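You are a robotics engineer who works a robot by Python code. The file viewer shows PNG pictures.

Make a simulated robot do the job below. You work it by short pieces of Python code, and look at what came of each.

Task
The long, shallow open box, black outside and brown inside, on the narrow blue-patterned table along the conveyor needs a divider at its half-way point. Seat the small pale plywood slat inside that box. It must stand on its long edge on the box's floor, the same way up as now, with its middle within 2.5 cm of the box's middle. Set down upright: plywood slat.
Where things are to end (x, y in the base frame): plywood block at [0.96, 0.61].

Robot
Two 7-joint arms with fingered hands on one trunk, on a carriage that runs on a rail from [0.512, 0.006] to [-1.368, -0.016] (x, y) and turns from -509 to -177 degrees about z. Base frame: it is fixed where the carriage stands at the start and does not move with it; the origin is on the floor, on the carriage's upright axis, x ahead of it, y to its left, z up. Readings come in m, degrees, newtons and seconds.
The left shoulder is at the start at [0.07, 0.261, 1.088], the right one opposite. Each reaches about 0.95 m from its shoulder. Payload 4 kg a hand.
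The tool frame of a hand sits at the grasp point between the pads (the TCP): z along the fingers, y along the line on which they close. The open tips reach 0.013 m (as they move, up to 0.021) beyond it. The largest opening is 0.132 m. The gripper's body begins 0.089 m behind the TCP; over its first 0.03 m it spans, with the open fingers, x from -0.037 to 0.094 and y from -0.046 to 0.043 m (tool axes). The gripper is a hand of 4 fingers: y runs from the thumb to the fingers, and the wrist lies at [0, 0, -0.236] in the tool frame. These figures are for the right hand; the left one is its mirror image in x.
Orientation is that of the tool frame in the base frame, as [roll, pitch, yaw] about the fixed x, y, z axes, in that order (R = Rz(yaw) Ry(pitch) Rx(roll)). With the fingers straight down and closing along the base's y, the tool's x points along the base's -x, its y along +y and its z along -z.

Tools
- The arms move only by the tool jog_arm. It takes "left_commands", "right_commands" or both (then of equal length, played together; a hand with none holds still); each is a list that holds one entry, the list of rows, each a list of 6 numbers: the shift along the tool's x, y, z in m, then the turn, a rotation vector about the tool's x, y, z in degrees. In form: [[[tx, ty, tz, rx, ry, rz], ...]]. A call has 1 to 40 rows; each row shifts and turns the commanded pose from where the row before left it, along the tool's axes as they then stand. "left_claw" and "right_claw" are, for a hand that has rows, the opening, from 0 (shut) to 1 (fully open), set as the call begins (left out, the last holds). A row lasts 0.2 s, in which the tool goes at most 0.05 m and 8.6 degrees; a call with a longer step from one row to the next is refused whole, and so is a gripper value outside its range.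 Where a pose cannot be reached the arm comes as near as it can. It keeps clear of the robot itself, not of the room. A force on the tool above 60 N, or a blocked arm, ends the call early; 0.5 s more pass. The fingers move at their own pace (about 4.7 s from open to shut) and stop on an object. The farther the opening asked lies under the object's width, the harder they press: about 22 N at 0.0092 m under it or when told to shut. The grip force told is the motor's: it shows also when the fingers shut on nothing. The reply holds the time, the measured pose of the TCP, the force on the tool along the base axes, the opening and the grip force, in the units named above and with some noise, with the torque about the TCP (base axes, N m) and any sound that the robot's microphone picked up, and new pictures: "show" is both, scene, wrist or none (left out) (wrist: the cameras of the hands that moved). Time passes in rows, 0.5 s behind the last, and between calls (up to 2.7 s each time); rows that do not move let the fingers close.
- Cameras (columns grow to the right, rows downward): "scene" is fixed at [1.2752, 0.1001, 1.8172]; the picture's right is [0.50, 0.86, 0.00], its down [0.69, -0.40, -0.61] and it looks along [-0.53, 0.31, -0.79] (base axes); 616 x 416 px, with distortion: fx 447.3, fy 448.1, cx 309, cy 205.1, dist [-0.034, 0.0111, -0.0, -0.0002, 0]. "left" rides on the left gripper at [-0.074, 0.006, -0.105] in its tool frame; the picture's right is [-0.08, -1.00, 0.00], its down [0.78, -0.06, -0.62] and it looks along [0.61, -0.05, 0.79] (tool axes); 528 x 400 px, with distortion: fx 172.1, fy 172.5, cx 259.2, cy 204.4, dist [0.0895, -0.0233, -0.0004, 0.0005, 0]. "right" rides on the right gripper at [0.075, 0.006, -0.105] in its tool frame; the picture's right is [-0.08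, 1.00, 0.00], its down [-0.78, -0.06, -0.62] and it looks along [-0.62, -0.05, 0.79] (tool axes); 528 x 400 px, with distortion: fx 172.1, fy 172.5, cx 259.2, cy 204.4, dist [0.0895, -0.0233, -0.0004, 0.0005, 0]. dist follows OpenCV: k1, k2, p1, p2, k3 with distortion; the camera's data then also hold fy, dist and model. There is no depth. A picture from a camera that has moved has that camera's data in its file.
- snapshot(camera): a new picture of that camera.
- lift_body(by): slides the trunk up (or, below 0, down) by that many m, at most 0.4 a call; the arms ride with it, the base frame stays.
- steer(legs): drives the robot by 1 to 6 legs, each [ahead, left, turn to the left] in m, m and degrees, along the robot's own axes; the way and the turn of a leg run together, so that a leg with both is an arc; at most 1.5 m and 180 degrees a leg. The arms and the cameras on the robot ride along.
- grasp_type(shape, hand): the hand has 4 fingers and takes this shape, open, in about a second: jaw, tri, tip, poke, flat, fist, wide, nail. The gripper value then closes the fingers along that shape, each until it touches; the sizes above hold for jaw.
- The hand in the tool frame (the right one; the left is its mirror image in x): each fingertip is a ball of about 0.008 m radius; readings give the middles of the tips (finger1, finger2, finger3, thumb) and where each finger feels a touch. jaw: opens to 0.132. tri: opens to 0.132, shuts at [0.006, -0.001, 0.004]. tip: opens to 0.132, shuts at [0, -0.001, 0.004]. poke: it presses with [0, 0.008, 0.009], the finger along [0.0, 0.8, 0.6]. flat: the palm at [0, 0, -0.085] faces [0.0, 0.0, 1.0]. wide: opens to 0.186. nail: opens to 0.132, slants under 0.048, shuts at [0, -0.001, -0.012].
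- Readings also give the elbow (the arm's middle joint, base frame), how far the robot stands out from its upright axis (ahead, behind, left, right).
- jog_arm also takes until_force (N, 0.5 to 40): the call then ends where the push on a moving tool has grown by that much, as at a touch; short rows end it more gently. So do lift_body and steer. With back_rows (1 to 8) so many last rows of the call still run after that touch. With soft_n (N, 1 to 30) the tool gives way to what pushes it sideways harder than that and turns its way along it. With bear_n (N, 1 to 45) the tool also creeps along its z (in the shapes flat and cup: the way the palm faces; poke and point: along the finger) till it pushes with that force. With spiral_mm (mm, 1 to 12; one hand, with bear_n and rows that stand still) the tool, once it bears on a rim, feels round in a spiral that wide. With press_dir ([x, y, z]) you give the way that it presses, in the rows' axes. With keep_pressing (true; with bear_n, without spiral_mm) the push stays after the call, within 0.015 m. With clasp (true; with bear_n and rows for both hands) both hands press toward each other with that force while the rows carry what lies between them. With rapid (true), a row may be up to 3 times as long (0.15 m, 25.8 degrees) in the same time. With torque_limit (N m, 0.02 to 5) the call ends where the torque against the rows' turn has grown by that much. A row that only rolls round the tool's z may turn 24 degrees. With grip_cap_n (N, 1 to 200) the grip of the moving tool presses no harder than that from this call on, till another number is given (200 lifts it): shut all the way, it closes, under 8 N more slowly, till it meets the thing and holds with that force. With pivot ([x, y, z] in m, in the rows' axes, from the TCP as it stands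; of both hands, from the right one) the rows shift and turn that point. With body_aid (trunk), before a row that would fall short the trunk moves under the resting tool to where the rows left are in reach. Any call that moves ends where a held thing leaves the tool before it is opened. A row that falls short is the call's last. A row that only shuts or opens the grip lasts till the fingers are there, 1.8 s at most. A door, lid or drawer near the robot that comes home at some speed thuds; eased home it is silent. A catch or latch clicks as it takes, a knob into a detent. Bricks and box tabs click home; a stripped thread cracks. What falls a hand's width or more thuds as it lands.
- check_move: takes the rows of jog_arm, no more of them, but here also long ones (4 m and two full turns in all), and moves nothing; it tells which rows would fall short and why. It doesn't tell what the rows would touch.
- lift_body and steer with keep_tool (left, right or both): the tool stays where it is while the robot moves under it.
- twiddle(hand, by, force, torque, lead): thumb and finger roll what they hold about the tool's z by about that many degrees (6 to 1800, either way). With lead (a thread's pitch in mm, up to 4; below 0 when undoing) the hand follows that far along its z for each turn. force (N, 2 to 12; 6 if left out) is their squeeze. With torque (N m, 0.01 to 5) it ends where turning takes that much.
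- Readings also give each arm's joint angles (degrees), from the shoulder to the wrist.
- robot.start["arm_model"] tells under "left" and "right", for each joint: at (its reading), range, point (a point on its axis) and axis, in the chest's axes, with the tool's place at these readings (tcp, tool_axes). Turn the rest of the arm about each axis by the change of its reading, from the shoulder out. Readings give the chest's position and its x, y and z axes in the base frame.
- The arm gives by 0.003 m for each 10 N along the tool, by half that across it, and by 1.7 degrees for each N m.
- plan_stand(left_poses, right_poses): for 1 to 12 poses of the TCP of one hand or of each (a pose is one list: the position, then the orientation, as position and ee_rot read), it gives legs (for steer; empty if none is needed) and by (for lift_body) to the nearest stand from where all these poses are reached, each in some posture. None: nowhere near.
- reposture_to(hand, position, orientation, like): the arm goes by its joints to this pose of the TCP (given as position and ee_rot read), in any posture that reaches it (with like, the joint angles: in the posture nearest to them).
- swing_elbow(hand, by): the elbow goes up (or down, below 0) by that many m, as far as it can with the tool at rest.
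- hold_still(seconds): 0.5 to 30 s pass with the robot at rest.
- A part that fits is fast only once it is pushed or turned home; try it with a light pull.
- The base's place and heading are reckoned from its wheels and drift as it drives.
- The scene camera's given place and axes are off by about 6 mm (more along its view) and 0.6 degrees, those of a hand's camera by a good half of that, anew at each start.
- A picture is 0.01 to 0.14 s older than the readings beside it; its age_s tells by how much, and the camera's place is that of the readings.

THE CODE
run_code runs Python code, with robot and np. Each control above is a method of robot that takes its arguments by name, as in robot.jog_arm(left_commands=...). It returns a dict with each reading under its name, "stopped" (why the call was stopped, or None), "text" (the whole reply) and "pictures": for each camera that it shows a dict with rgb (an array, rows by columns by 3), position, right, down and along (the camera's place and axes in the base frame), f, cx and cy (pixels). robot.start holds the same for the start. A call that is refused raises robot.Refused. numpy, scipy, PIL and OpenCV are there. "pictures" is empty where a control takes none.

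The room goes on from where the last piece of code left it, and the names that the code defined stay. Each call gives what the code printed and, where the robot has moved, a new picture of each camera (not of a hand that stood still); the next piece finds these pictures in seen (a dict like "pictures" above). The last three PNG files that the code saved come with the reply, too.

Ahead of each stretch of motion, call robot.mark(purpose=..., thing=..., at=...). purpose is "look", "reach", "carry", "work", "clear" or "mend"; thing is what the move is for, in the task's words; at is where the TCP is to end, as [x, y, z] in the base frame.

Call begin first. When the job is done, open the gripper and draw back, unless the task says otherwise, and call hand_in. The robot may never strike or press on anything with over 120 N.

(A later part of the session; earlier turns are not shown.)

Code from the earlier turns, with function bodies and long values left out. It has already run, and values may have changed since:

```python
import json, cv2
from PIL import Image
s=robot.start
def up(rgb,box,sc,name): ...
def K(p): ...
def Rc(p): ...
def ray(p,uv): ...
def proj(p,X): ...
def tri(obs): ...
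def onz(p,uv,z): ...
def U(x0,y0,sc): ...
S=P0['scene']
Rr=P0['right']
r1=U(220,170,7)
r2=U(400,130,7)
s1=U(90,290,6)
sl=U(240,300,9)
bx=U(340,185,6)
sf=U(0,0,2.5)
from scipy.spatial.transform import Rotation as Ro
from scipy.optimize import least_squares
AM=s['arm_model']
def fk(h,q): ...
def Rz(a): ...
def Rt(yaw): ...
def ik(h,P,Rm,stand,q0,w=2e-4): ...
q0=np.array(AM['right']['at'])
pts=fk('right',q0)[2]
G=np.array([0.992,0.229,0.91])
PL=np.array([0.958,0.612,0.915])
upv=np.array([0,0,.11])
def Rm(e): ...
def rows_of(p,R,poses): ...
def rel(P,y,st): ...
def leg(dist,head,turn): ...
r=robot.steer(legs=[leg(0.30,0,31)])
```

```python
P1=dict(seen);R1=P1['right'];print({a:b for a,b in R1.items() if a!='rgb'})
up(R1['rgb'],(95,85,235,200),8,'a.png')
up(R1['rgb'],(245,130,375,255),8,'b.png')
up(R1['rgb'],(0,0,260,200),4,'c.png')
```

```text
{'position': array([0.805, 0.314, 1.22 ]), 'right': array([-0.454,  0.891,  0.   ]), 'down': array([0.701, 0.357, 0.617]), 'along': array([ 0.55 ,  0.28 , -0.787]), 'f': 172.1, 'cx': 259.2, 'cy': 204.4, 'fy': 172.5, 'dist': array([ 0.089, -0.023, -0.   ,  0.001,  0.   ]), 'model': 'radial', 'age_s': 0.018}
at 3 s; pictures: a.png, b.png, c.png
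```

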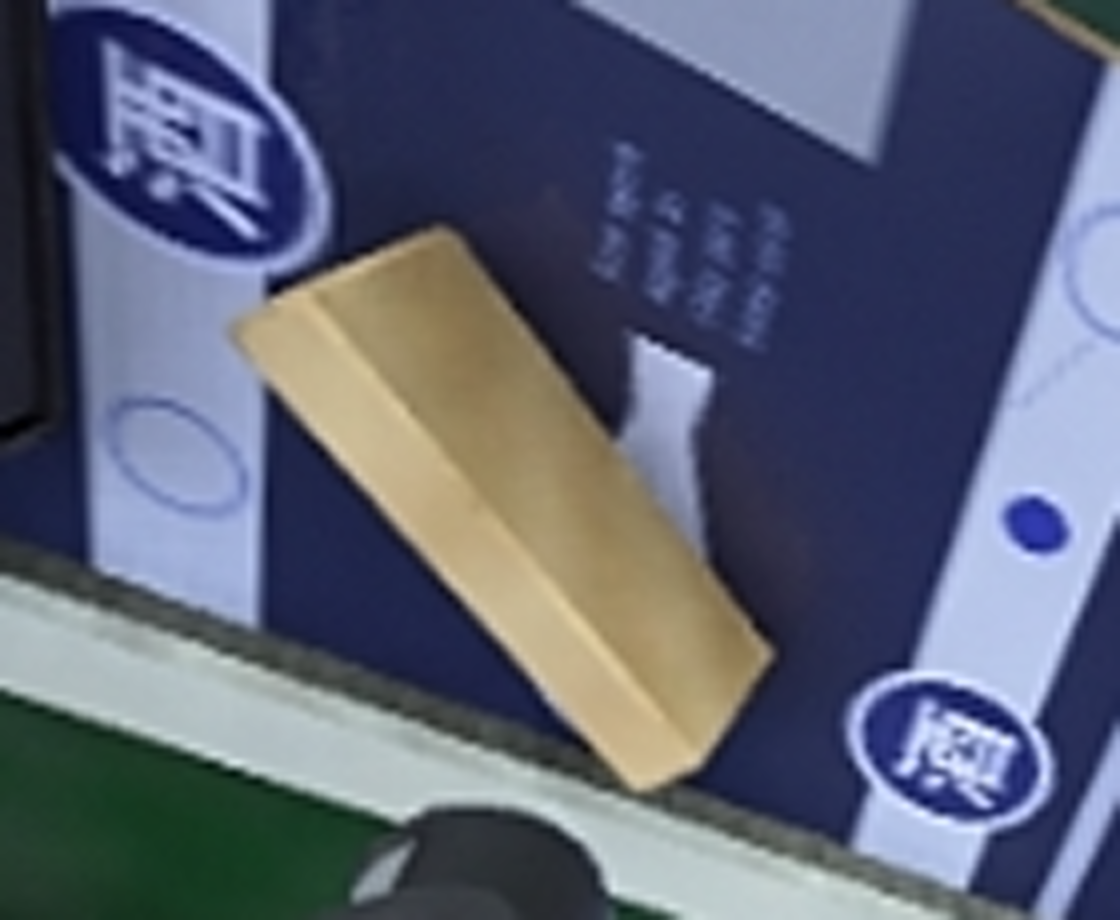

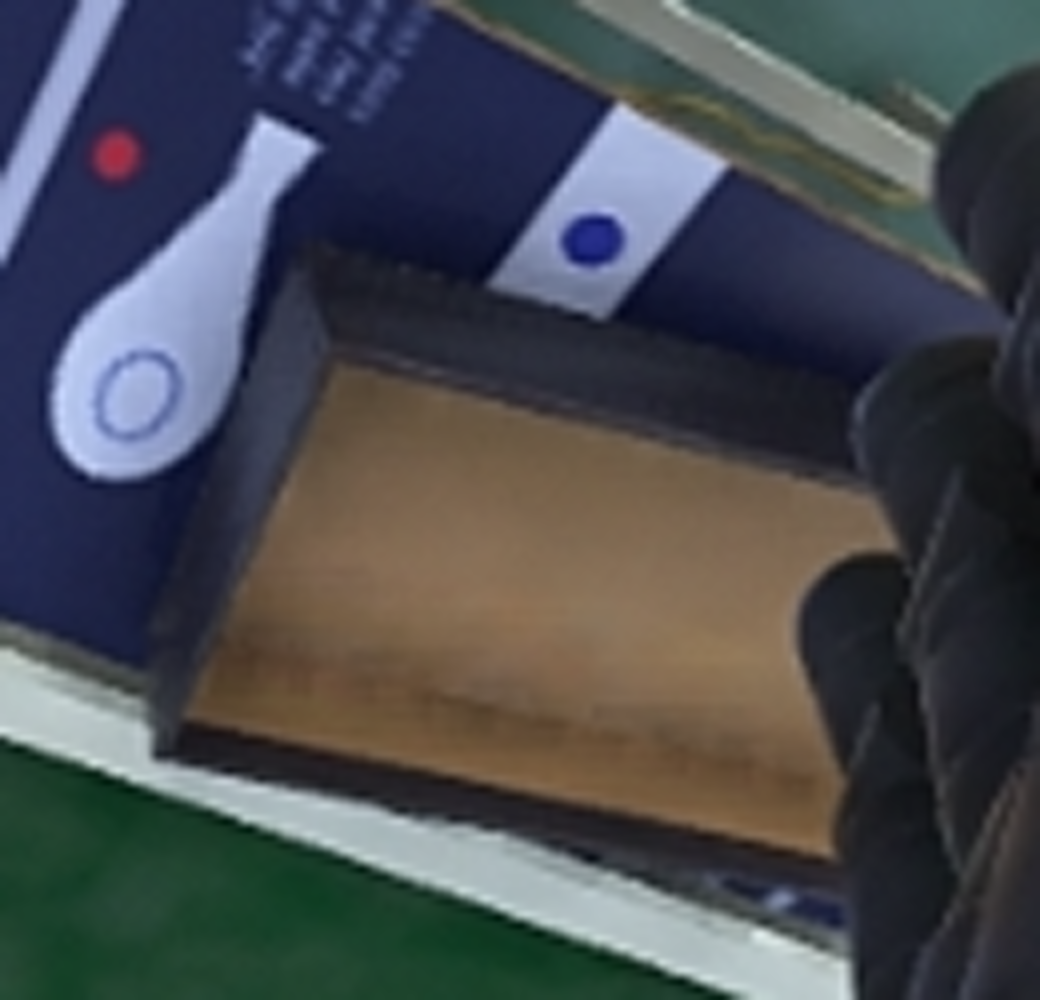

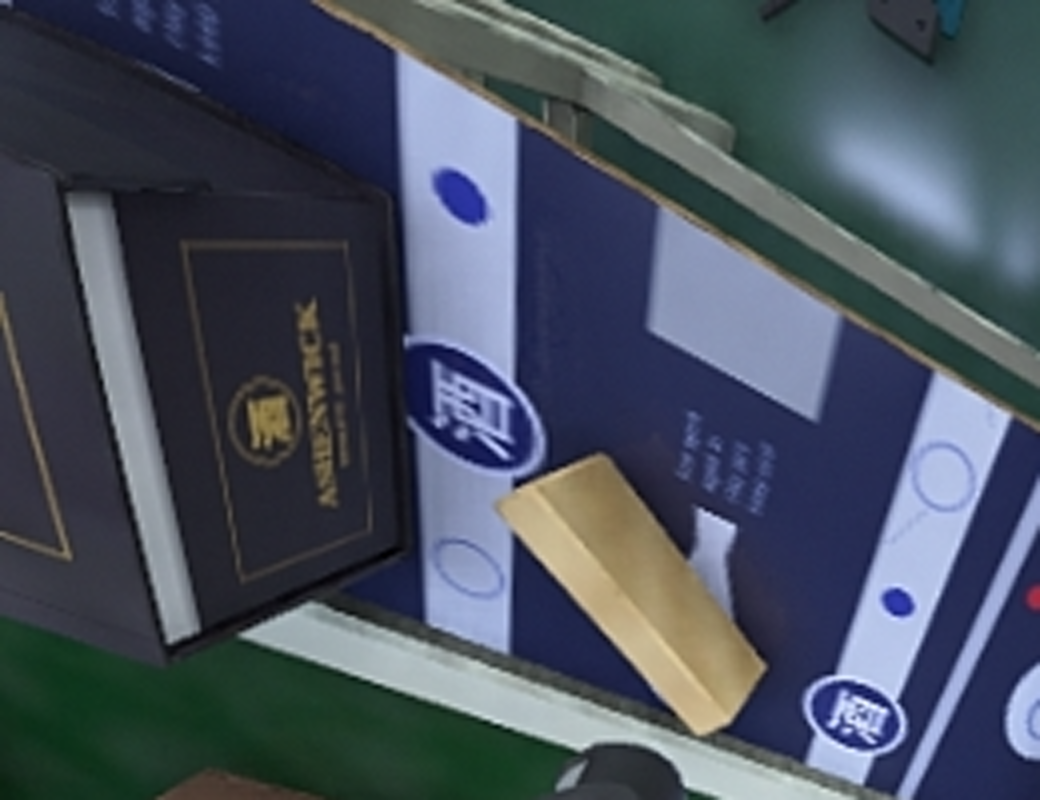

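```python
np.set_printoptions(precision=4,suppress=True,linewidth=160)
a=U(95,85,8);b=U(245,130,8);c=U(0,0,4)
F={ # scene, right0, right1
'dot':(s1(876,313),r1(688,260),c(461,196)),
'stripe':(s1(885,222),r1(750,192),c(517,120)),
'dot2':(bx(210,490),r2(607,455),b(593,240)),
'st2a':(bx(131,446),r2(615,378),b(619,102)),
'st2b':(bx(198,414),r2(738,373),b(730,166)),
'dot3':(sl(762,241),None,a(1037,525)),
'grey1':(sl(449,157),None,a(877,166)),
'grey2':(sl(216,291),None,c(647,328)),
'red':(sf(849.5,754),None,b(116,156)),
'sA':(sl(255,411),r1(866,490),a(308,294)),
'sB':(sl(237,487),r1(824,517),a(226,331)),
'sC':(sl(724,570),None,a(637,796)),
'sD':(sl(734,487),None,a(700,765)),
'sAb':(None,r1(810,379),a(450,224)),
'bx1':(bx(122,560),None,b(325,340)),
'bx2':(bx(408,838),None,b(150,757)),
'bx1b':(bx(118,635),None,b(305,240)),
'cNL':(s1(783,238),r1(724,545),c(55,172)),
'cFL':(s1(970,628),r1(680,795),c(165,661)),
}
cams=[S,Rr,R1]
for n,o in F.items():
    ob=[(cams[i],o[i]) for i in range(3) if o[i] is not None]
    X,e=tri(ob);t=''
    if o[1] is not None: X2,e2=tri([(Rr,o[1]),(R1,o[2])]);t=f'hand only {X2} {e2[0]:.4f}'
    print(n,X,np.array(e),t)
for z in(.922,.928):
    cc=np.array([onz(R1,F[k][2],z) for k in('sA','sB','sC','sD')]);print(cc,cc.mean(0),np.linalg.norm(cc-np.roll(cc,1,0),axis=1),np.degrees(np.arctan2(*(cc[2]+cc[3]-cc[0]-cc[1])[1::-1])))
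print([onz(R1,a(*q),.868) for q in[(450,224),(776,654)]])
```

```text
dot [0.8879 0.1327 0.876 ] [0.0082 0.0041 0.0057] hand only [0.8865 0.1279 0.8764] 0.0022
stripe [0.8582 0.1496 0.8763] [0.0085 0.0039 0.0059] hand only [0.8564 0.1447 0.8772] 0.0018
dot2 [0.8853 0.5052 0.8676] [0.0056 0.0013 0.0067] hand only [0.882  0.4962 0.8738] 0.0027
st2a [0.8535 0.4873 0.8688] [0.0069 0.0006 0.0072] hand only [0.8514 0.4789 0.8737] 0.0028
st2b [0.8541 0.5218 0.8689] [0.0049 0.0011 0.0059] hand only [0.8519 0.5138 0.8741] 0.0025
dot3 [0.955  0.3172 0.8788] [0.0067 0.0067] 
grey1 [0.8977 0.2618 0.8823] [0.0063 0.0063] 
grey2 [0.8987 0.1967 0.8834] [0.0069 0.0069] 
red [0.9214 0.379  0.8755] [0.0065 0.0065] 
sA [0.9507 0.1849 0.9329] [0.007  0.0031 0.0056] hand only [0.9486 0.1809 0.934 ] 0.0023
sB [0.9642 0.1731 0.9337] [0.0074 0.0034 0.006 ] hand only [0.9619 0.1689 0.9349] 0.0026
sC [1.0345 0.2571 0.9376] [0.0067 0.0067] 
sD [1.0198 0.2683 0.9371] [0.0069 0.0069] 
sAb [0.9472 0.1805 0.8799] [0.0022 0.0022] hand only [0.9472 0.1805 0.8799] 0.0022
bx1 [0.9186 0.4324 0.9301] [0.006 0.006] 
bx2 [1.0584 0.4591 0.9286] [0.005 0.005] 
bx1b [0.9201 0.4356 0.869 ] [0.0064 0.0064] 
cNL [0.8982 0.1131 0.9935] [0.0073 0.004  0.0049] hand only [0.8965 0.1084 0.9938] 0.0014
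cFL [1.0357 0.1135 0.9944] [0.0069 0.0019 0.0058] hand only [1.0311 0.1104 0.9968] 0.0011
[[0.957  0.1736 0.922 ]
 [0.9717 0.1603 0.922 ]
 [1.0442 0.2475 0.922 ]
 [1.0282 0.2591 0.922 ]] [1.0003 0.2101 0.922 ] [0.1113 0.0198 0.1134 0.0197] 50.241092453140865
[[0.9539 0.1764 0.928 ]
 [0.9683 0.1634 0.928 ]
 [1.0393 0.2488 0.928 ]
 [1.0237 0.2602 0.928 ]] [0.9963 0.2122 0.928 ] [0.1091 0.0194 0.1111 0.0193] 50.24109245314087
[array([0.9543, 0.1743, 0.868 ]), array([1.0241, 0.2601, 0.868 ])]
at 3 s; pictures: none, as the robot has not moved
```

```python
def tips(r,h='right'): return np.array(r[h+'_position'])+np.array(r[h+'_fingertips'])@Rm(r[h+'_ee_rot']).T
def crop(p,box,sc,pts=None,rad=None,polys=None):
    x0,y0,x1,y1=box
    im=cv2.resize(p['rgb'][y0:y1,x0:x1],None,fx=sc,fy=sc,interpolation=cv2.INTER_CUBIC)
    im=np.ascontiguousarray((255*(im/255.)**0.7).astype(np.uint8))
    f=lambda uv:((uv-[x0,y0]+.5)*sc-.5)
    if pts is not None:
        for X,q in zip(pts,f(proj(p,pts))):
            cv2.circle(im,tuple(int(v) for v in q),2,(255,0,0),-1)
            if rad:
                d=X-p['position'];d/=np.linalg.norm(d);e1=np.cross(d,[0,0.1,1.]);e1/=np.linalg.norm(e1);e2=np.cross(d,e1)
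                t=np.linspace(0,2*np.pi,30)[:,None]
                cv2.polylines(im,[f(proj(p,X+rad*(np.cos(t)*e1+np.sin(t)*e2))).astype(np.int32)],True,(255,0,0),1)
    for pl_ in polys or []:
        cv2.polylines(im,[f(proj(p,pl_)).round().astype(np.int32)],True,(255,0,0),1)
    return im
st1r=r
ims=[crop(S,(45,215,95,265),10,tips(s),.008),crop(S,(120,190,170,240),10,tips(s),.008),crop(S,(215,25,265,75),10,tips(s,'left'),.008)]
ims2=[crop(S,(270,10,320,60),10,tips(s,'left'),.008),crop(P1['scene'],(275,225,325,275),10,tips(r),.008),crop(P1['scene'],(275,10,325,60),10,tips(r,'left'),.008)]
Image.fromarray(np.vstack([np.hstack(ims),np.hstack(ims2)])).save('a.png')
Image.fromarray(np.hstack([crop(R1,(115,165,195,245),8,tips(r),.008),crop(R1,(335,130,415,210),8,tips(r),.008)])).save('b.png')
```

```text
at 3 s; pictures: a.png, b.png
```

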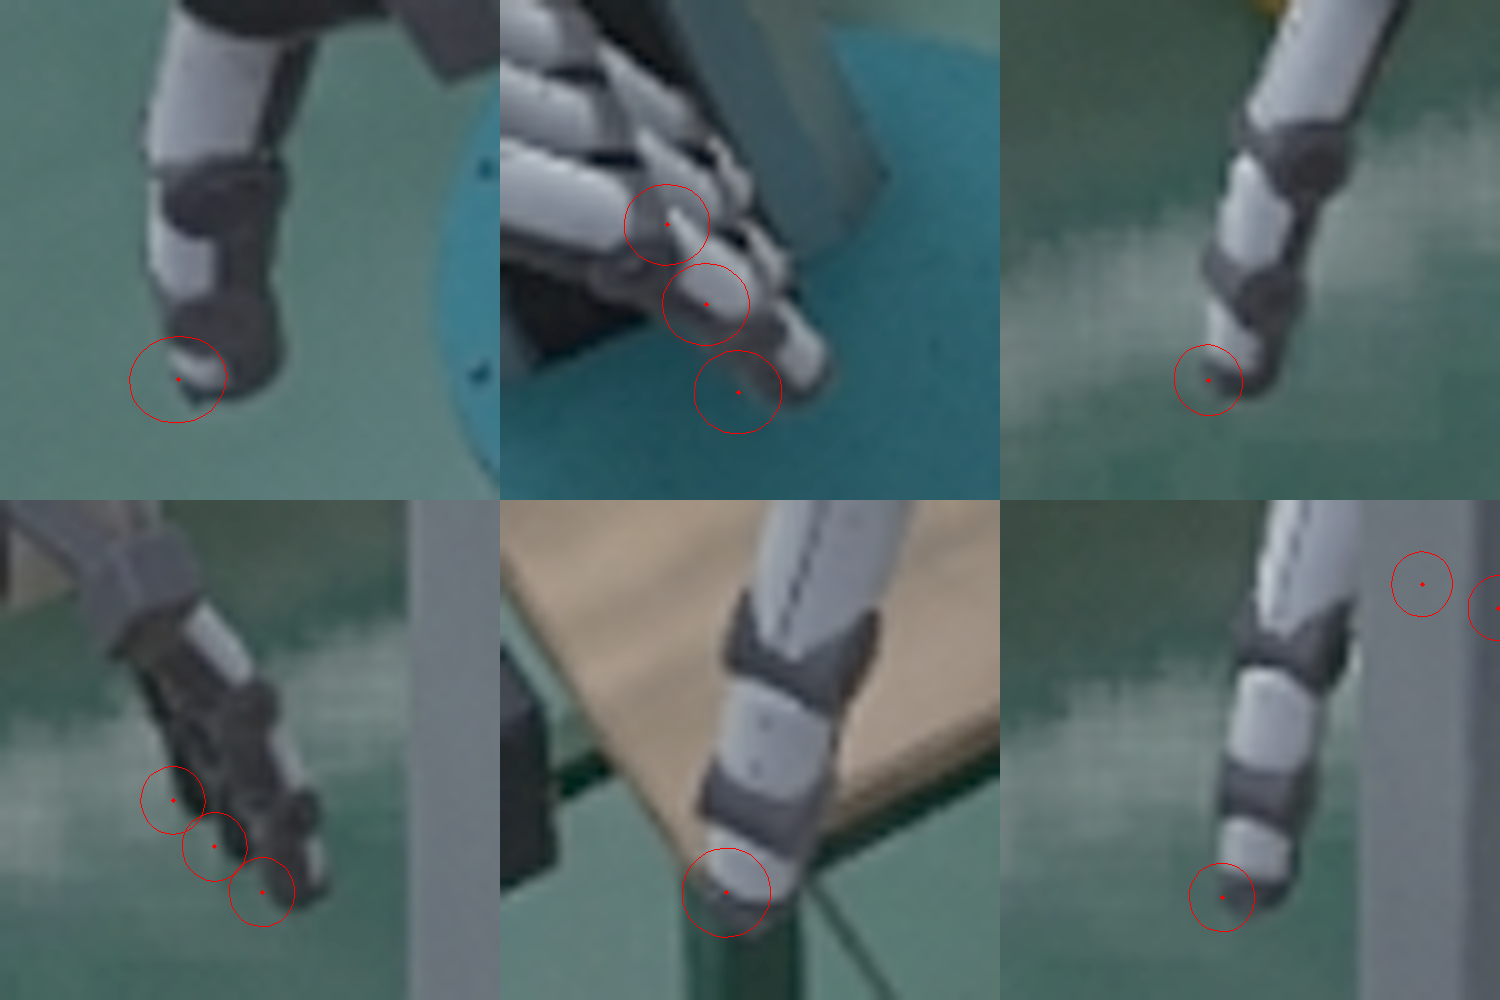

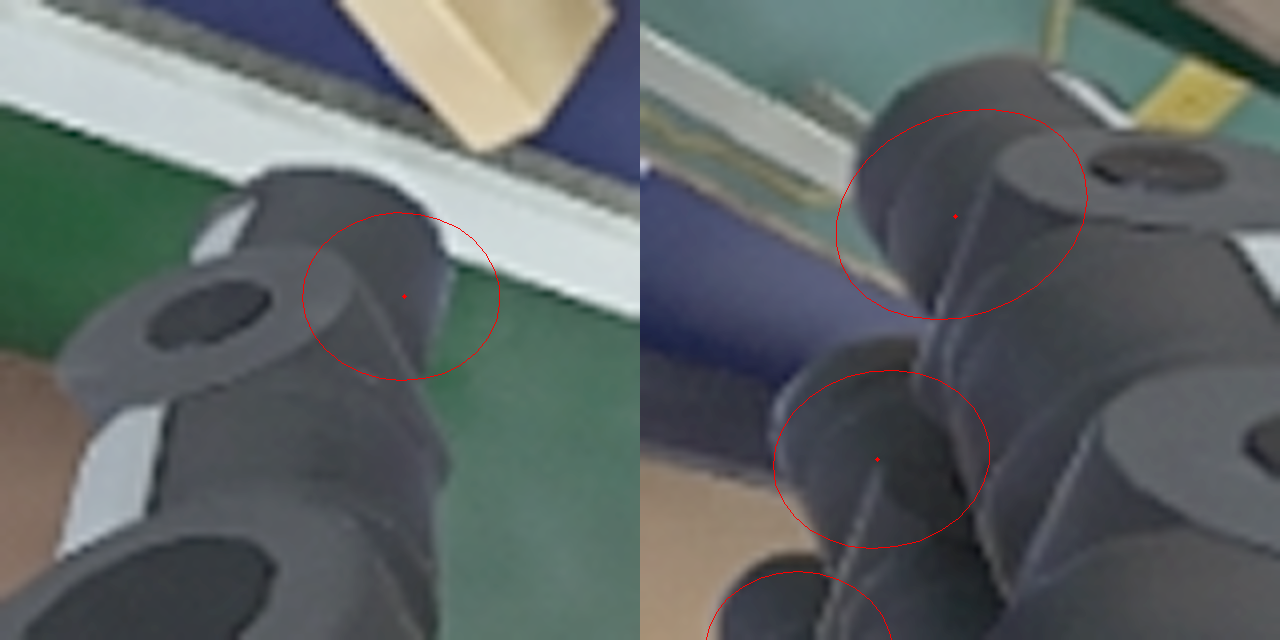

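```python
def adj(p,e,odo=None,cen=None):
    q=dict(p);R=Rc(p);pos=np.array(p['position'])+R@e[:3];R=R@Ro.from_rotvec(e[3:]).as_matrix()
    if odo is not None:
        Z=Rz(np.degrees(odo[2]));pos=Z@(pos-cen)+cen+[odo[0],odo[1],0];R=Z@R
    q['position']=pos;q['right'],q['down'],q['along']=R.T;return q
def odoX(X,odo,cen): return Rz(np.degrees(odo[2]))@(X-cen)+cen+[odo[0],odo[1],0]
cen1=np.array([.297,.004,0])
tipobs=[(tips(s)[3],U(45,215,10)(228,362),0),(tips(s)[2],U(120,190,10)(287,368),0),(tips(s,'left')[3],U(215,25,10)(243,366),0),(tips(s,'left')[0],U(270,10,10)(296,378),0),(tips(st1r)[3],U(275,225,10)(249,392),1),(tips(st1r,'left')[3],U(275,10,10)(252,380),1)]
htip=[(tips(st1r)[3],U(115,165,8)(352,252)),(tips(st1r)[0],U(335,130,8)(335,165)),(tips(st1r)[1],U(335,130,8)(238,425))]
names=list(F);flat=['dot','stripe','dot2','st2a','st2b','dot3','grey1','grey2','red','sAb','bx1b'];top=['sA','sB','sC','sD']
X0=np.array([tri([(cams[i],F[n][i]) for i in range(3) if F[n][i] is not None])[0] for n in names])
def res(v):
    es,eh,od,zt,zs=v[:6],v[6:12],v[12:15],v[15],v[16];X=v[17:].reshape(-1,3)
    C=[adj(S,es),adj(Rr,eh),adj(R1,eh,od,cen1)];o=[]
    for n,x in zip(names,X):
        for i in range(3):
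            if F[n][i] is not None:o+=list((proj(C[i],x)[0]-F[n][i])/0.5)
        if n in flat:o.append((x[2]-zt)/.0005)
        if n in top:o.append((x[2]-zs)/.0005)
    for x,uv,k in tipobs:o+=list((proj(C[0],odoX(x,od,cen1) if k else x)[0]-uv)/1.0)
    for x,uv in htip:o+=list((proj(adj(R1,eh),x)[0]-uv)/4)
    o+=list(es/np.r_[.004,.004,.008,[np.radians(.4)]*3])+list(eh/np.r_[.0025,.0025,.004,[np.radians(.25)]*3])+list(od/[.003,.002,np.radians(.4)])
    return np.array(o)
sol=least_squares(res,np.r_[np.zeros(15),.87,.93,X0.ravel()],loss='soft_l1',x_scale=.001);v=sol.x
print(sol.cost,'scene',v[:3],np.degrees(v[3:6]),'hand',v[6:9],np.degrees(v[9:12]),'odo',v[12:14],np.degrees(v[14]),'z',v[15:17])
XX=dict(zip(names,v[17:].reshape(-1,3)))
for n in names:print(n,XX[n])
cc=np.array([XX[k] for k in top]);print('slat',cc.mean(0),'in reckoned frame',odoX(cc.mean(0),-v[12:15],cen1),np.linalg.norm(cc-np.roll(cc,1,0),axis=1),np.degrees(np.arctan2(*(cc[2]+cc[3]-cc[0]-cc[1])[1::-1])))
Sa=adj(S,v[:6]);z=(XX['bx1'][2]+XX['bx2'][2])/2
cb=np.array([onz(Sa,bx(*q),z) for q in [(122,560),(408,838),(968,292),(696,88)]]);print(cb,cb.mean(0),np.linalg.norm(cb-np.roll(cb,1,0),axis=1), np.degrees(np.arctan2(*(cb[2]+cb[3]-cb[0]-cb[1])[1::-1])))
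```

```text
14.405106092770492 scene [-0.0012 -0.0006 -0.0027] [-0.2284 -0.369  -0.0723] hand [0.0027 0.0028 0.0048] [0.0745 0.0353 0.1714] odo [ 0.0001 -0.001 ] 0.13777648049337435 z [0.8739 0.9317]
dot [0.8901 0.132  0.8738]
stripe [0.8601 0.1487 0.8739]
dot2 [0.8857 0.4995 0.8737]
st2a [0.8548 0.4822 0.8738]
st2b [0.8553 0.5164 0.874 ]
dot3 [0.9555 0.3164 0.8739]
grey1 [0.8982 0.2606 0.8739]
grey2 [0.8991 0.1938 0.8738]
red [0.9215 0.3778 0.8738]
sA [0.9527 0.1846 0.9316]
sB [0.9663 0.1724 0.9318]
sC [1.0358 0.2564 0.9318]
sD [1.0209 0.2675 0.9318]
sAb [0.9525 0.1836 0.874 ]
bx1 [0.9183 0.4299 0.9317]
bx2 [1.0572 0.4576 0.928 ]
bx1b [0.9198 0.4324 0.8737]
cNL [0.9003 0.1119 0.9907]
cFL [1.0381 0.1124 0.9915]
slat [0.9939 0.2202 0.9317] in reckoned frame [0.9944 0.2195 0.9317] [0.1074 0.0182 0.109  0.0186] 50.46912895777694
[[0.9176 0.4304 0.9299]
 [1.0577 0.4563 0.9299]
 [0.988  0.7899 0.9299]
 [0.8538 0.7645 0.9299]] [0.9542 0.6103 0.9299] [0.3401 0.1425 0.3408 0.1366] 101.30713160208255
at 3 s; pictures: none, as the robot has not moved
```

```python
ES,EH=v[:6].copy(),v[6:12].copy()
from scipy.spatial.transform import Slerp
from math import comb
def path(r,ctrl,Rend,n,rot=(0,1)):
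    p=np.array(r['right_position']);R=Rm(r['right_ee_rot']);C=[p]+[np.array(c_,float) for c_ in ctrl];m=len(C)-1
    sp=Slerp([0,1],Ro.from_matrix([R,Rend]));ps=[]
    sm=lambda t:0.5-0.5*np.cos(np.pi*np.clip(t,0,1))
    for i in range(1,n+1):
        t=sm(i/n);ps.append((sum(comb(m,k)*t**k*(1-t)**(m-k)*C[k] for k in range(m+1)),sp(sm((i/n-rot[0])/(rot[1]-rot[0]))).as_matrix()))
    return rows_of(p,R,ps)
def brief(r): print('\n'.join(l for l in r['text'].split('\n') if not l.startswith('left_')));print('stopped',r['stopped'])
pre=np.array([.9944,.2195,.968])
rw=path(st1r,[pre+[0,0,.11],pre],Rt(50.4),11)
ck=robot.check_move(right_commands=[rw])['text'];print(ck)
if ck.startswith('every'):
    robot.mark(purpose='reach',thing='plywood slat',at=[.9944,.2195,.92])
    r=robot.jog_arm(right_commands=[rw],right_claw=0.45);brief(r)
```

```text
every row is in reach
right fingertips at the last pose, as now bent (base frame): [[0.923, 0.249, 0.962], [0.938, 0.267, 0.962], [0.952, 0.285, 0.962], [1.052, 0.172, 0.963]]
clock: 5.3
right_position: [0.9945, 0.2199, 0.9681]
right_ee_rot: [-180.0, -0.1, -129.6]
right_ft_force: [0.3, 0.9, -0.7]
right_ft_torque: [0.02, 0.0, 0.02]
right_opening: 0.0597
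right_grasp_force: 0.1
right_shape: jaw
right_fingertips: [[0.0233, 0.0378, 0.005], [0.0007, 0.0374, 0.0052], [-0.0231, 0.0376, 0.0044], [0.0004, -0.0391, 0.0036]]
right_joint angles: [105.5, 18.0, -106.1, 43.9, -71.8, 93.1, 95.4]
right_elbow: [0.8378, -0.0724, 1.1772]
right joints allow a turn about the tool's z of: [80.0, -260.0]
trunk travel left (down, up): [-0.565, 0.375]
robot x, y, heading: [0.2973, 0.0044, 31.5]
stands out: [0.778, 1.671, 1.066, 0.424]
chest position: [0.2963, 0.0044, 1.0889]
chest axes: [[0.8523, 0.5231, 0.0], [-0.5231, 0.8523, -0.0001], [0.0, 0.0001, 1.0]]
stopped None
at 5 s; pictures: scene, right
```

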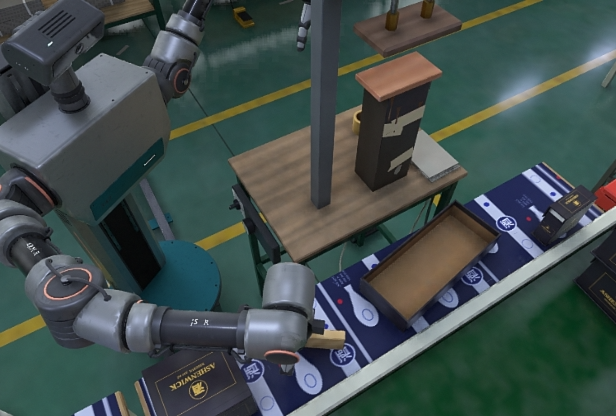

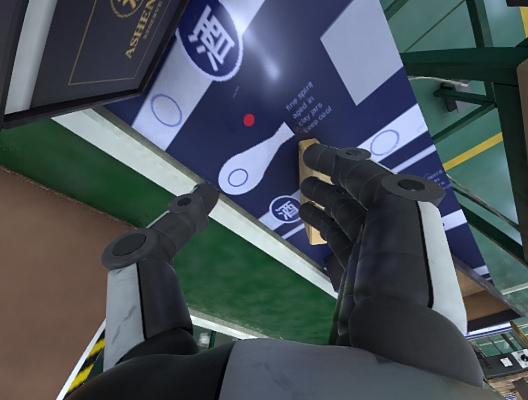

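```python
P2=dict(seen);r2r=r
print({k:v_ for k,v_ in r.items() if 'sound' in k or 'touch' in k})
S2=robot.snapshot(camera='scene')['pictures']['scene'];R2=robot.snapshot(camera='right')['pictures']['right']
Image.fromarray(np.hstack([crop(P2['scene'],(280,305,370,385),8),crop(S2,(280,305,370,385),8)])).save('a.png')
Image.fromarray(np.hstack([crop(P2['right'],(270,120,360,260),8),crop(R2,(270,120,360,260),8)])).save('b.png')
Image.fromarray(crop(R2,(130,0,430,270),4)).save('c.png')
```

```text
{}
at 5 s; pictures: a.png, b.png, c.png
```

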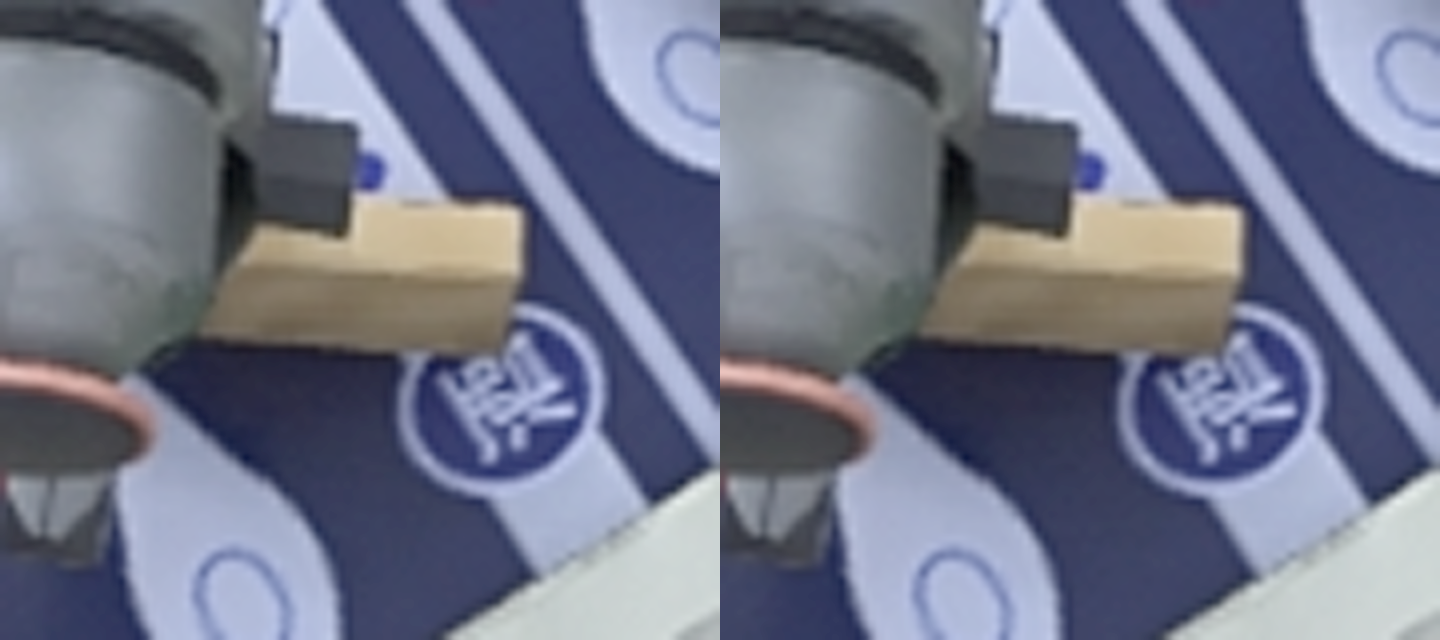

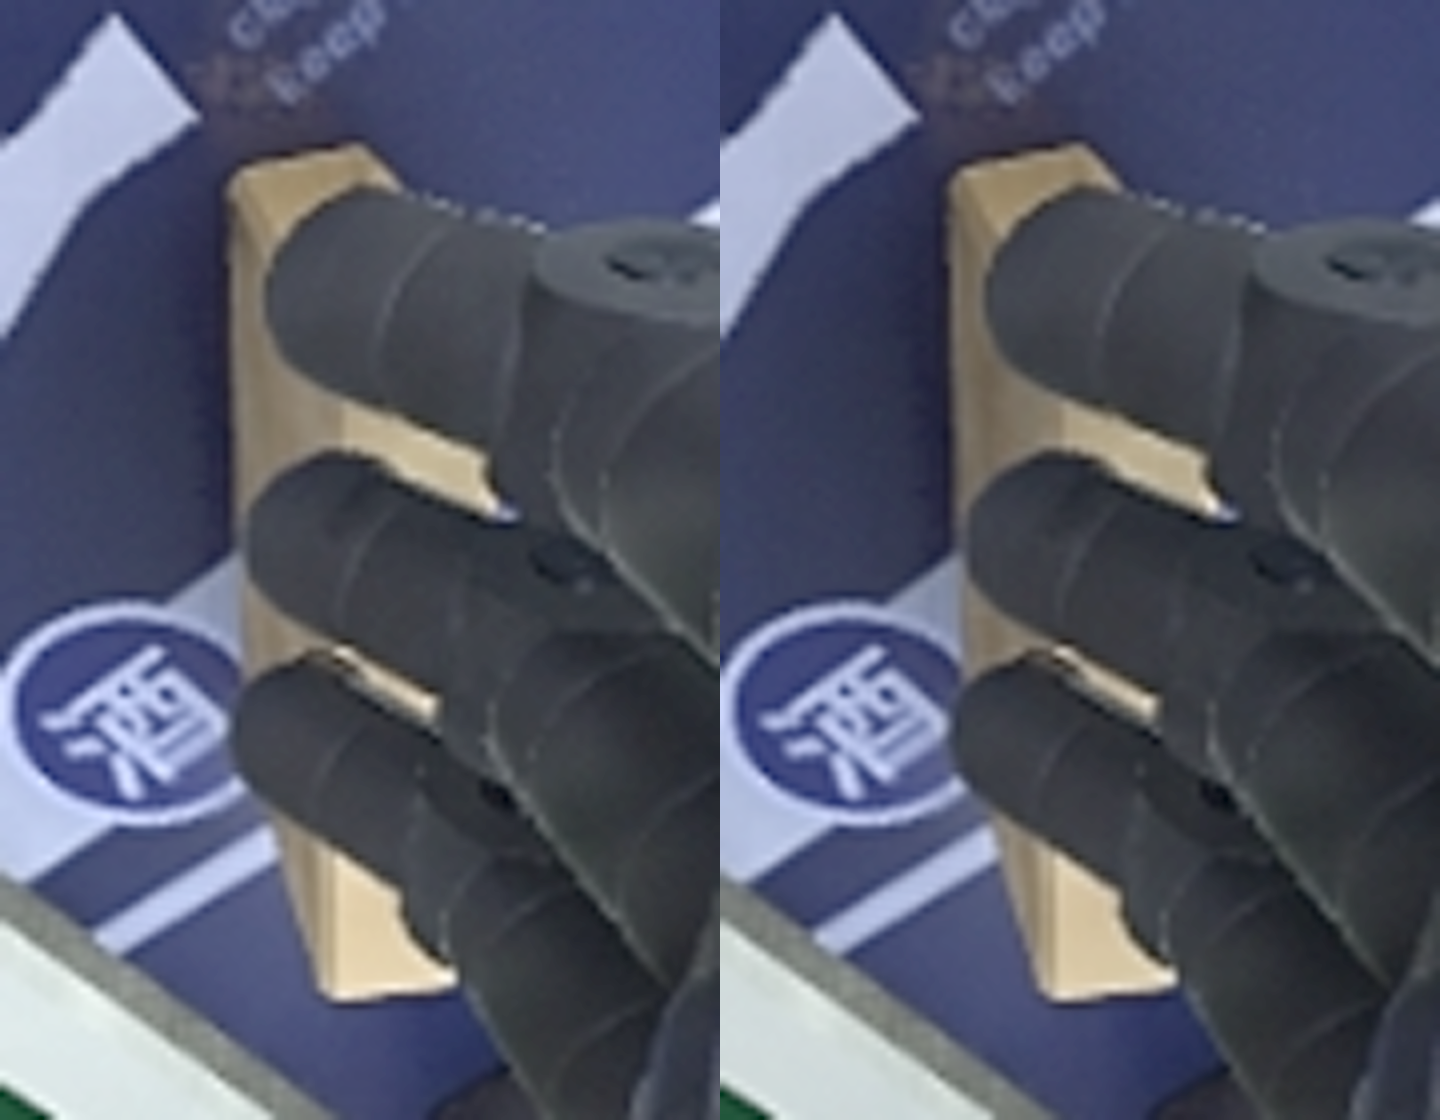

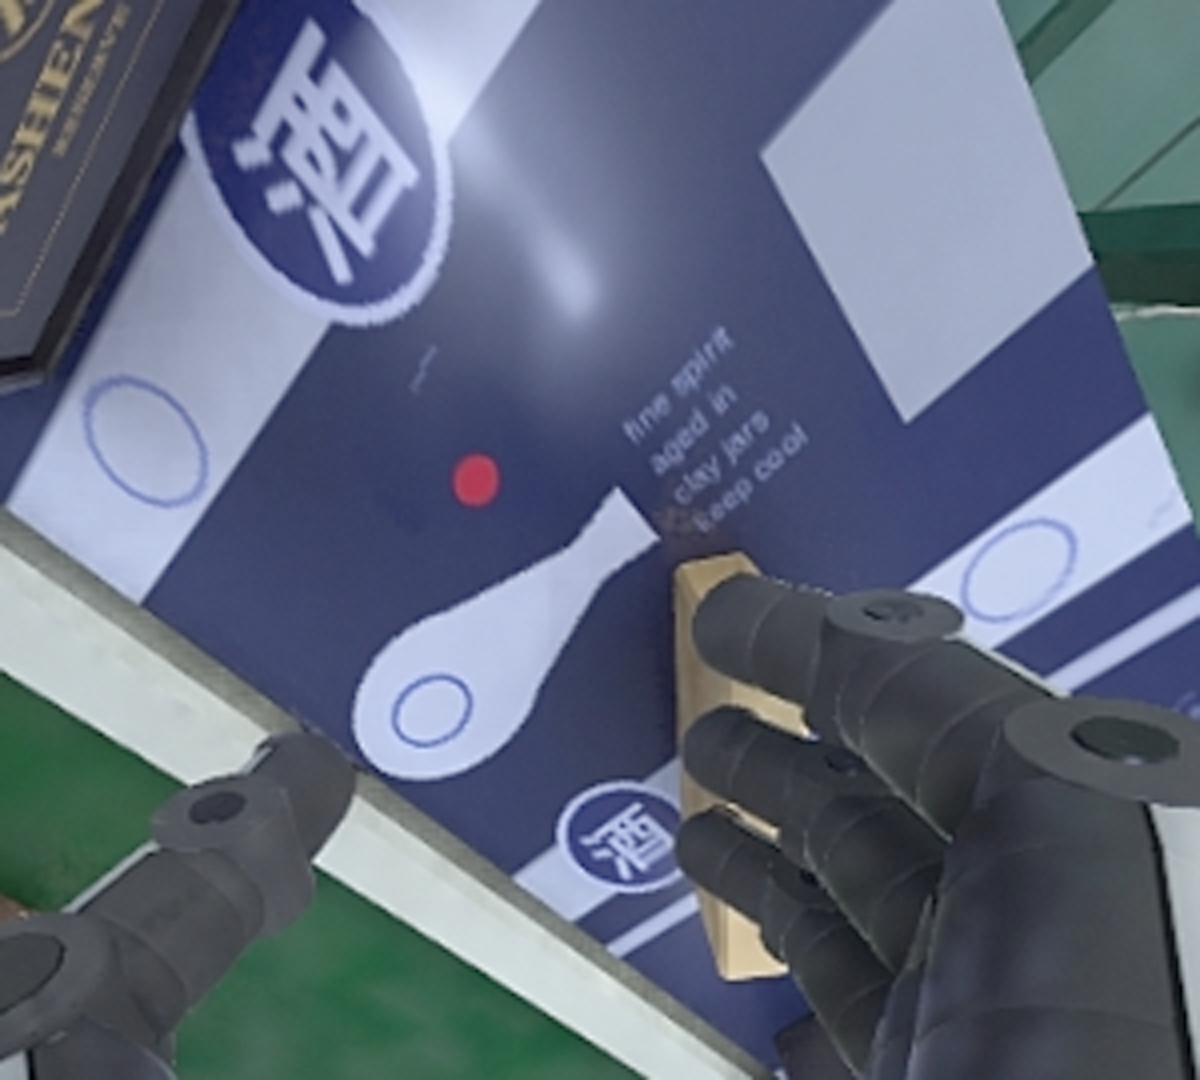

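```python
Sa=adj(S2,ES);R2a=adj(R2,EH);ua=U(280,305,8);ub=U(270,120,8);uc=U(130,0,4)
print('check',onz(R2a,uc(906,425),.874),XX['grey1'],onz(R2a,uc(760,154),.874),XX['grey2'])
print(tri([(R2a,uc(906,425)),(adj(R1,EH),F['grey1'][2])]),tri([(R2a,uc(760,154)),(adj(R1,EH),F['grey2'][2])]),tri([(R2a,uc(145,442)),(adj(R1,EH),a(177,456))]))
print('C',tri([(Sa,ua(521,277)),(R2a,ub(332,1001))]),'D',tri([(Sa,ua(524,206)),(R2a,ub(465,992))]))
print('Bb',onz(R2a,ub(227,168),.874),'Ab',onz(R2a,ub(358,142),.874),'Cb',onz(Sa,ua(503,357),.874))
def slatpts(cx,cy,yaw,Ln=.109,W=.0185,z0=.874,z1=.932):
    o={}
    for n,(i,j) in dict(A=(-1,1),B=(-1,-1),C=(1,-1),D=(1,1)).items():
        q=Rz(yaw)@[i*Ln/2,j*W/2,0]+[cx,cy,0];o[n]=q+[0,0,z1];o[n+'b']=q+[0,0,z0]
    return o
ob=[(Sa,'C',ua(521,277)),(Sa,'D',ua(524,206)),(Sa,'Cb',ua(503,357)),(R2a,'C',ub(332,1001)),(R2a,'Bb',ub(227,168)),(R2a,'Ab',ub(358,142))]
so=least_squares(lambda w:np.concatenate([proj(p,slatpts(*w)[n])[0]-uv for p,n,uv in ob]),[.97,.29,57],x_scale=[.001,.001,1]);print(so.x,so.fun)
def wire(o): return [np.array([o[k] for k in ks]) for ks in(['A','B','C','D'],['Ab','Bb','Cb','Db'],['A','B','Bb','Ab'],['C','D','Db','Cb'])]
o=slatpts(*so.x)
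Image.fromarray(np.hstack([crop(R2a,(270,120,360,260),7,polys=wire(o)),crop(Sa,(270,270,360,410),7,polys=wire(o))])).save('a.png')
print('box shift',cv2.phaseCorrelate(S['rgb'][195:335,355:505].mean(2),S2['rgb'][195:335,355:505].mean(2)))
```

```text
check [0.8981 0.2614 0.874 ] [0.8982 0.2606 0.8739] [0.8986 0.1956 0.874 ] [0.8991 0.1938 0.8738]
(array([0.8984, 0.2606, 0.8757]), [3.806946468854424e-05, 3.8069464688417415e-05]) (array([0.8988, 0.1948, 0.8768]), [0.0006223055927282133, 0.0006223055927280916]) (array([1.0326, 0.1346, 0.878 ]), [1.5858089652469882e-05, 1.5858089652413812e-05])
C (array([1.0167, 0.3272, 0.9379]), [0.0054190414629313585, 0.005419041462931238]) D (array([1.0015, 0.3372, 0.9393]), [0.005297691735117944, 0.005297691735117977])
Bb [0.9569 0.2483 0.874 ] Ab [0.9422 0.2581 0.874 ] Cb [1.0188 0.3237 0.874 ]
[ 0.98    0.2952 54.5603] [ 3.7191 -2.3194  3.7506 -2.0835  4.1724 -2.2889 -4.2442 -1.4655 -0.8531 -2.5195  0.0992 -2.2535]
box shift ((0.0033194324520309237, -0.002249593566162389), 0.9939588958787882)
at 5 s; pictures: a.png
```

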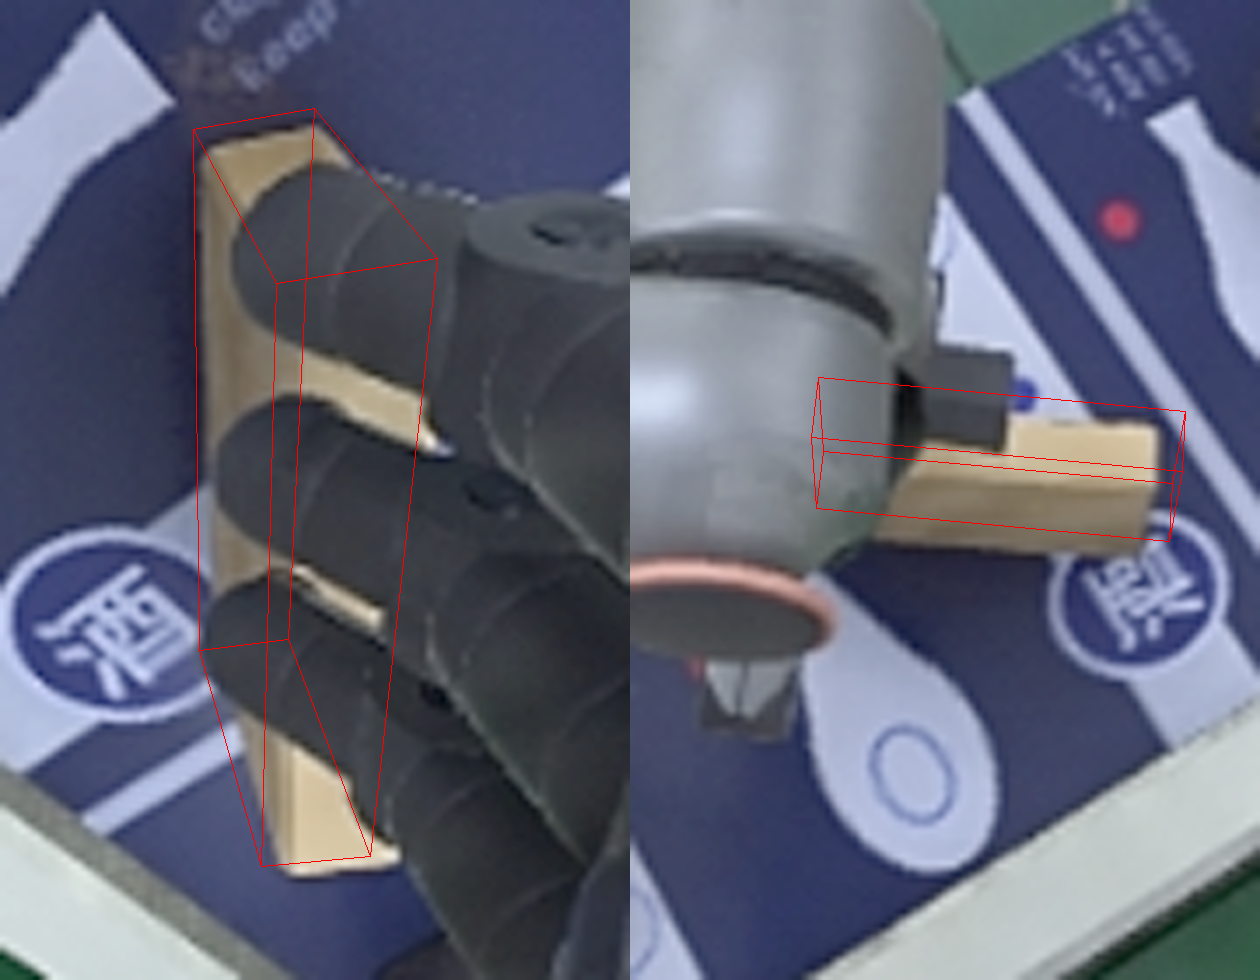

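```python
print(P2['scene']['age_s'],P2['right']['age_s'],S2['age_s'],R2['age_s'])
r=robot.hold_still(seconds=0.6);brief(r)
S3=robot.snapshot(camera='scene')['pictures']['scene'];R3=robot.snapshot(camera='right')['pictures']['right']
Image.fromarray(crop(S3,(280,295,380,385),10)).save('a.png')
Image.fromarray(crop(R3,(270,120,400,270),8)).save('b.png')
```

```text
0.081 0.017 0.081 0.017
clock: 5.9
right_position: [0.9946, 0.2197, 0.9678]
right_ee_rot: [-180.0, -0.1, -129.6]
right_ft_force: [-0.7, -0.3, 0.5]
right_mean force: [0.12, -0.1, -0.08]
right_ft_torque: [-0.01, -0.02, -0.01]
right_opening: 0.0597
right_grasp_force: 0.1
right_shape: jaw
right_fingertips: [[0.0233, 0.0378, 0.005], [0.0007, 0.0374, 0.0052], [-0.0231, 0.0376, 0.0044], [0.0004, -0.0391, 0.0036]]
right_joint angles: [105.5, 18.0, -106.1, 43.9, -71.8, 93.1, 95.4]
right_elbow: [0.8378, -0.0724, 1.1772]
trunk travel left (down, up): [-0.565, 0.375]
robot x, y, heading: [0.2973, 0.0044, 31.5]
stands out: [0.778, 1.671, 1.066, 0.424]
chest position: [0.2963, 0.0043, 1.0889]
chest axes: [[0.8523, 0.5231, 0.0], [-0.5231, 0.8523, 0.0], [0.0, 0.0, 1.0]]
stopped None
at 6 s; pictures: scene, a.png, b.png
```

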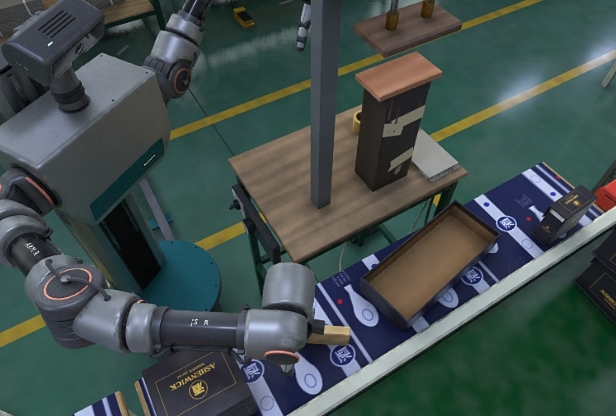

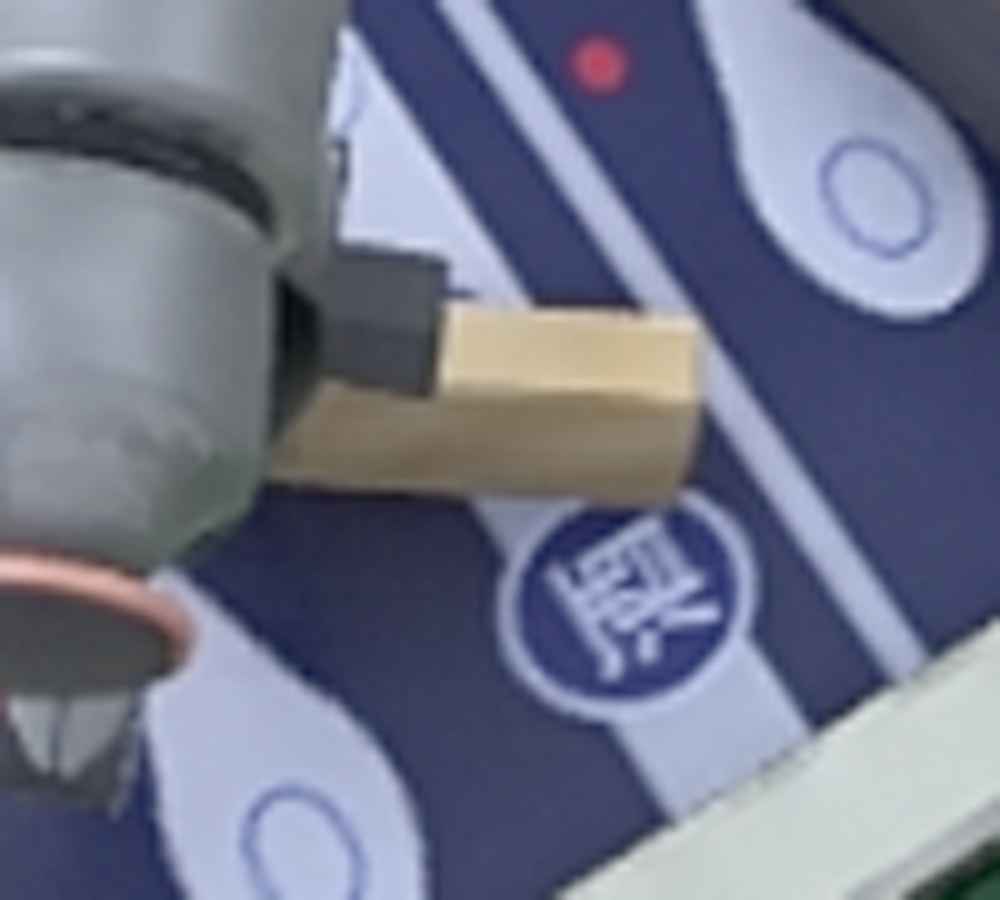

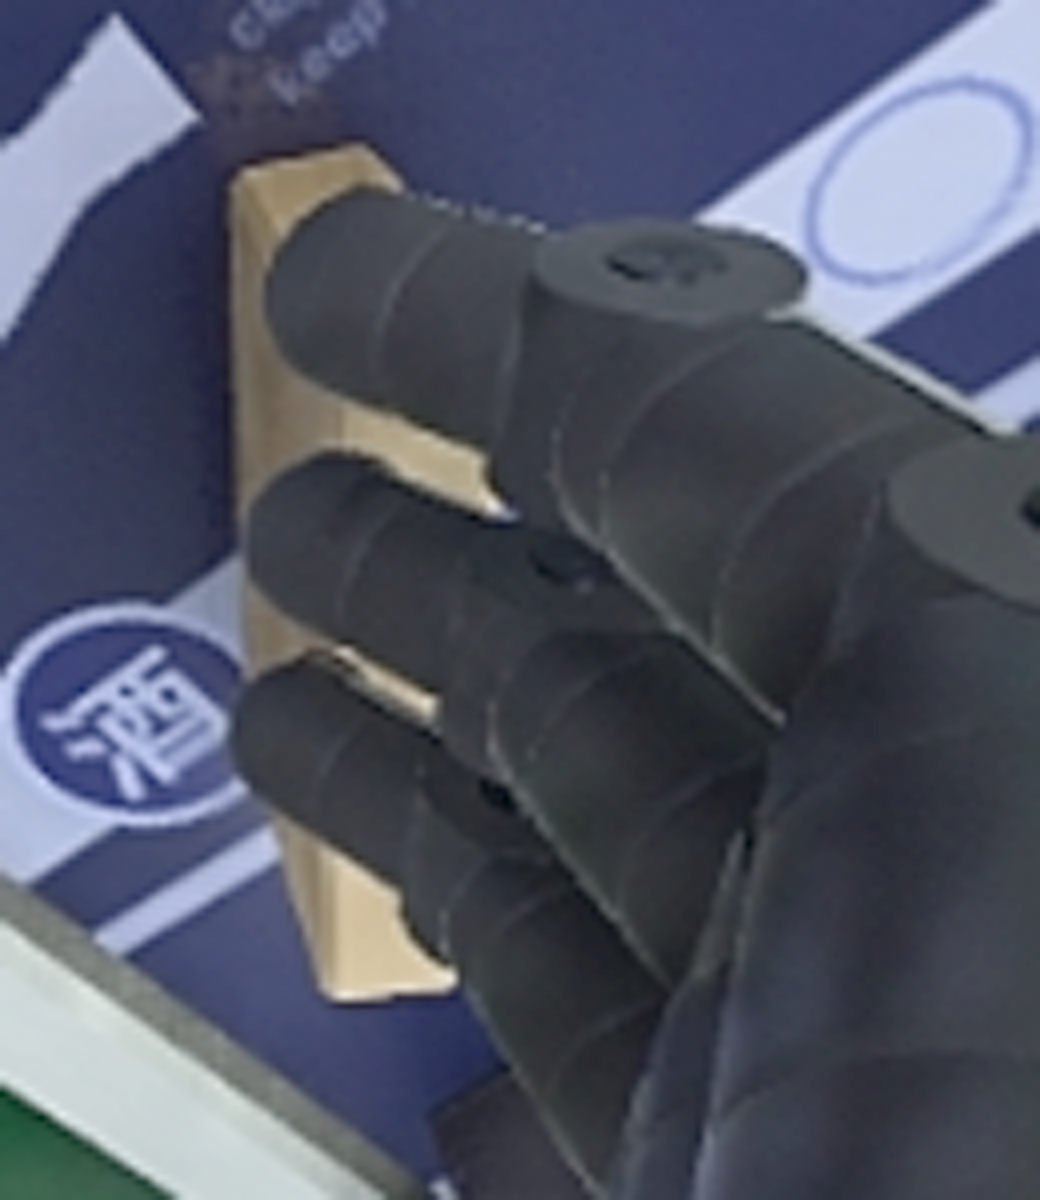

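```python
Sa=adj(S3,ES);R3a=adj(R3,EH);ua=U(280,295,10)
ob=[(Sa,'C',ua(698,403)),(Sa,'D',ua(700,318)),(Sa,'Cb',ua(675,505)),(R3a,'C',ub(334,1001)),(R3a,'Bb',ub(229,168)),(R3a,'Ab',ub(359,142))]
print(tri([(Sa,ua(698,403)),(R3a,ub(334,1001))]))
for z0 in(.874,.876):
    so=least_squares(lambda w:np.concatenate([proj(p,slatpts(*w,z0=z0,z1=z0+.057)[n])[0]-uv for p,n,uv in ob]),[.97,.29,57,.109],x_scale=[.001,.001,1,.001]);print(so.x,so.fun)
o=slatpts(*so.x,z0=z0,z1=z0+.057)
Image.fromarray(np.hstack([crop(R3a,(270,120,360,260),7,polys=wire(o)),crop(Sa,(270,270,360,410),7,polys=wire(o))])).save('a.png')
```

```text
(array([1.0165, 0.3381, 0.9331]), [0.0003886833632684435, 0.0003886833632683282])
[ 0.9792  0.2986 56.9164  0.1086] [ 0.3104 -0.0134  0.1338 -0.1217  0.7904 -0.2866 -0.3828 -1.0874 -0.4734  0.2166  0.4829 -0.1807]
[ 0.9792  0.2977 56.8125  0.1085] [-0.0312 -0.1231 -0.1876 -0.2472  0.4614 -0.3711 -0.4814 -0.1586 -0.5484  0.2226  0.5851 -0.1808]
at 6 s; pictures: a.png
```

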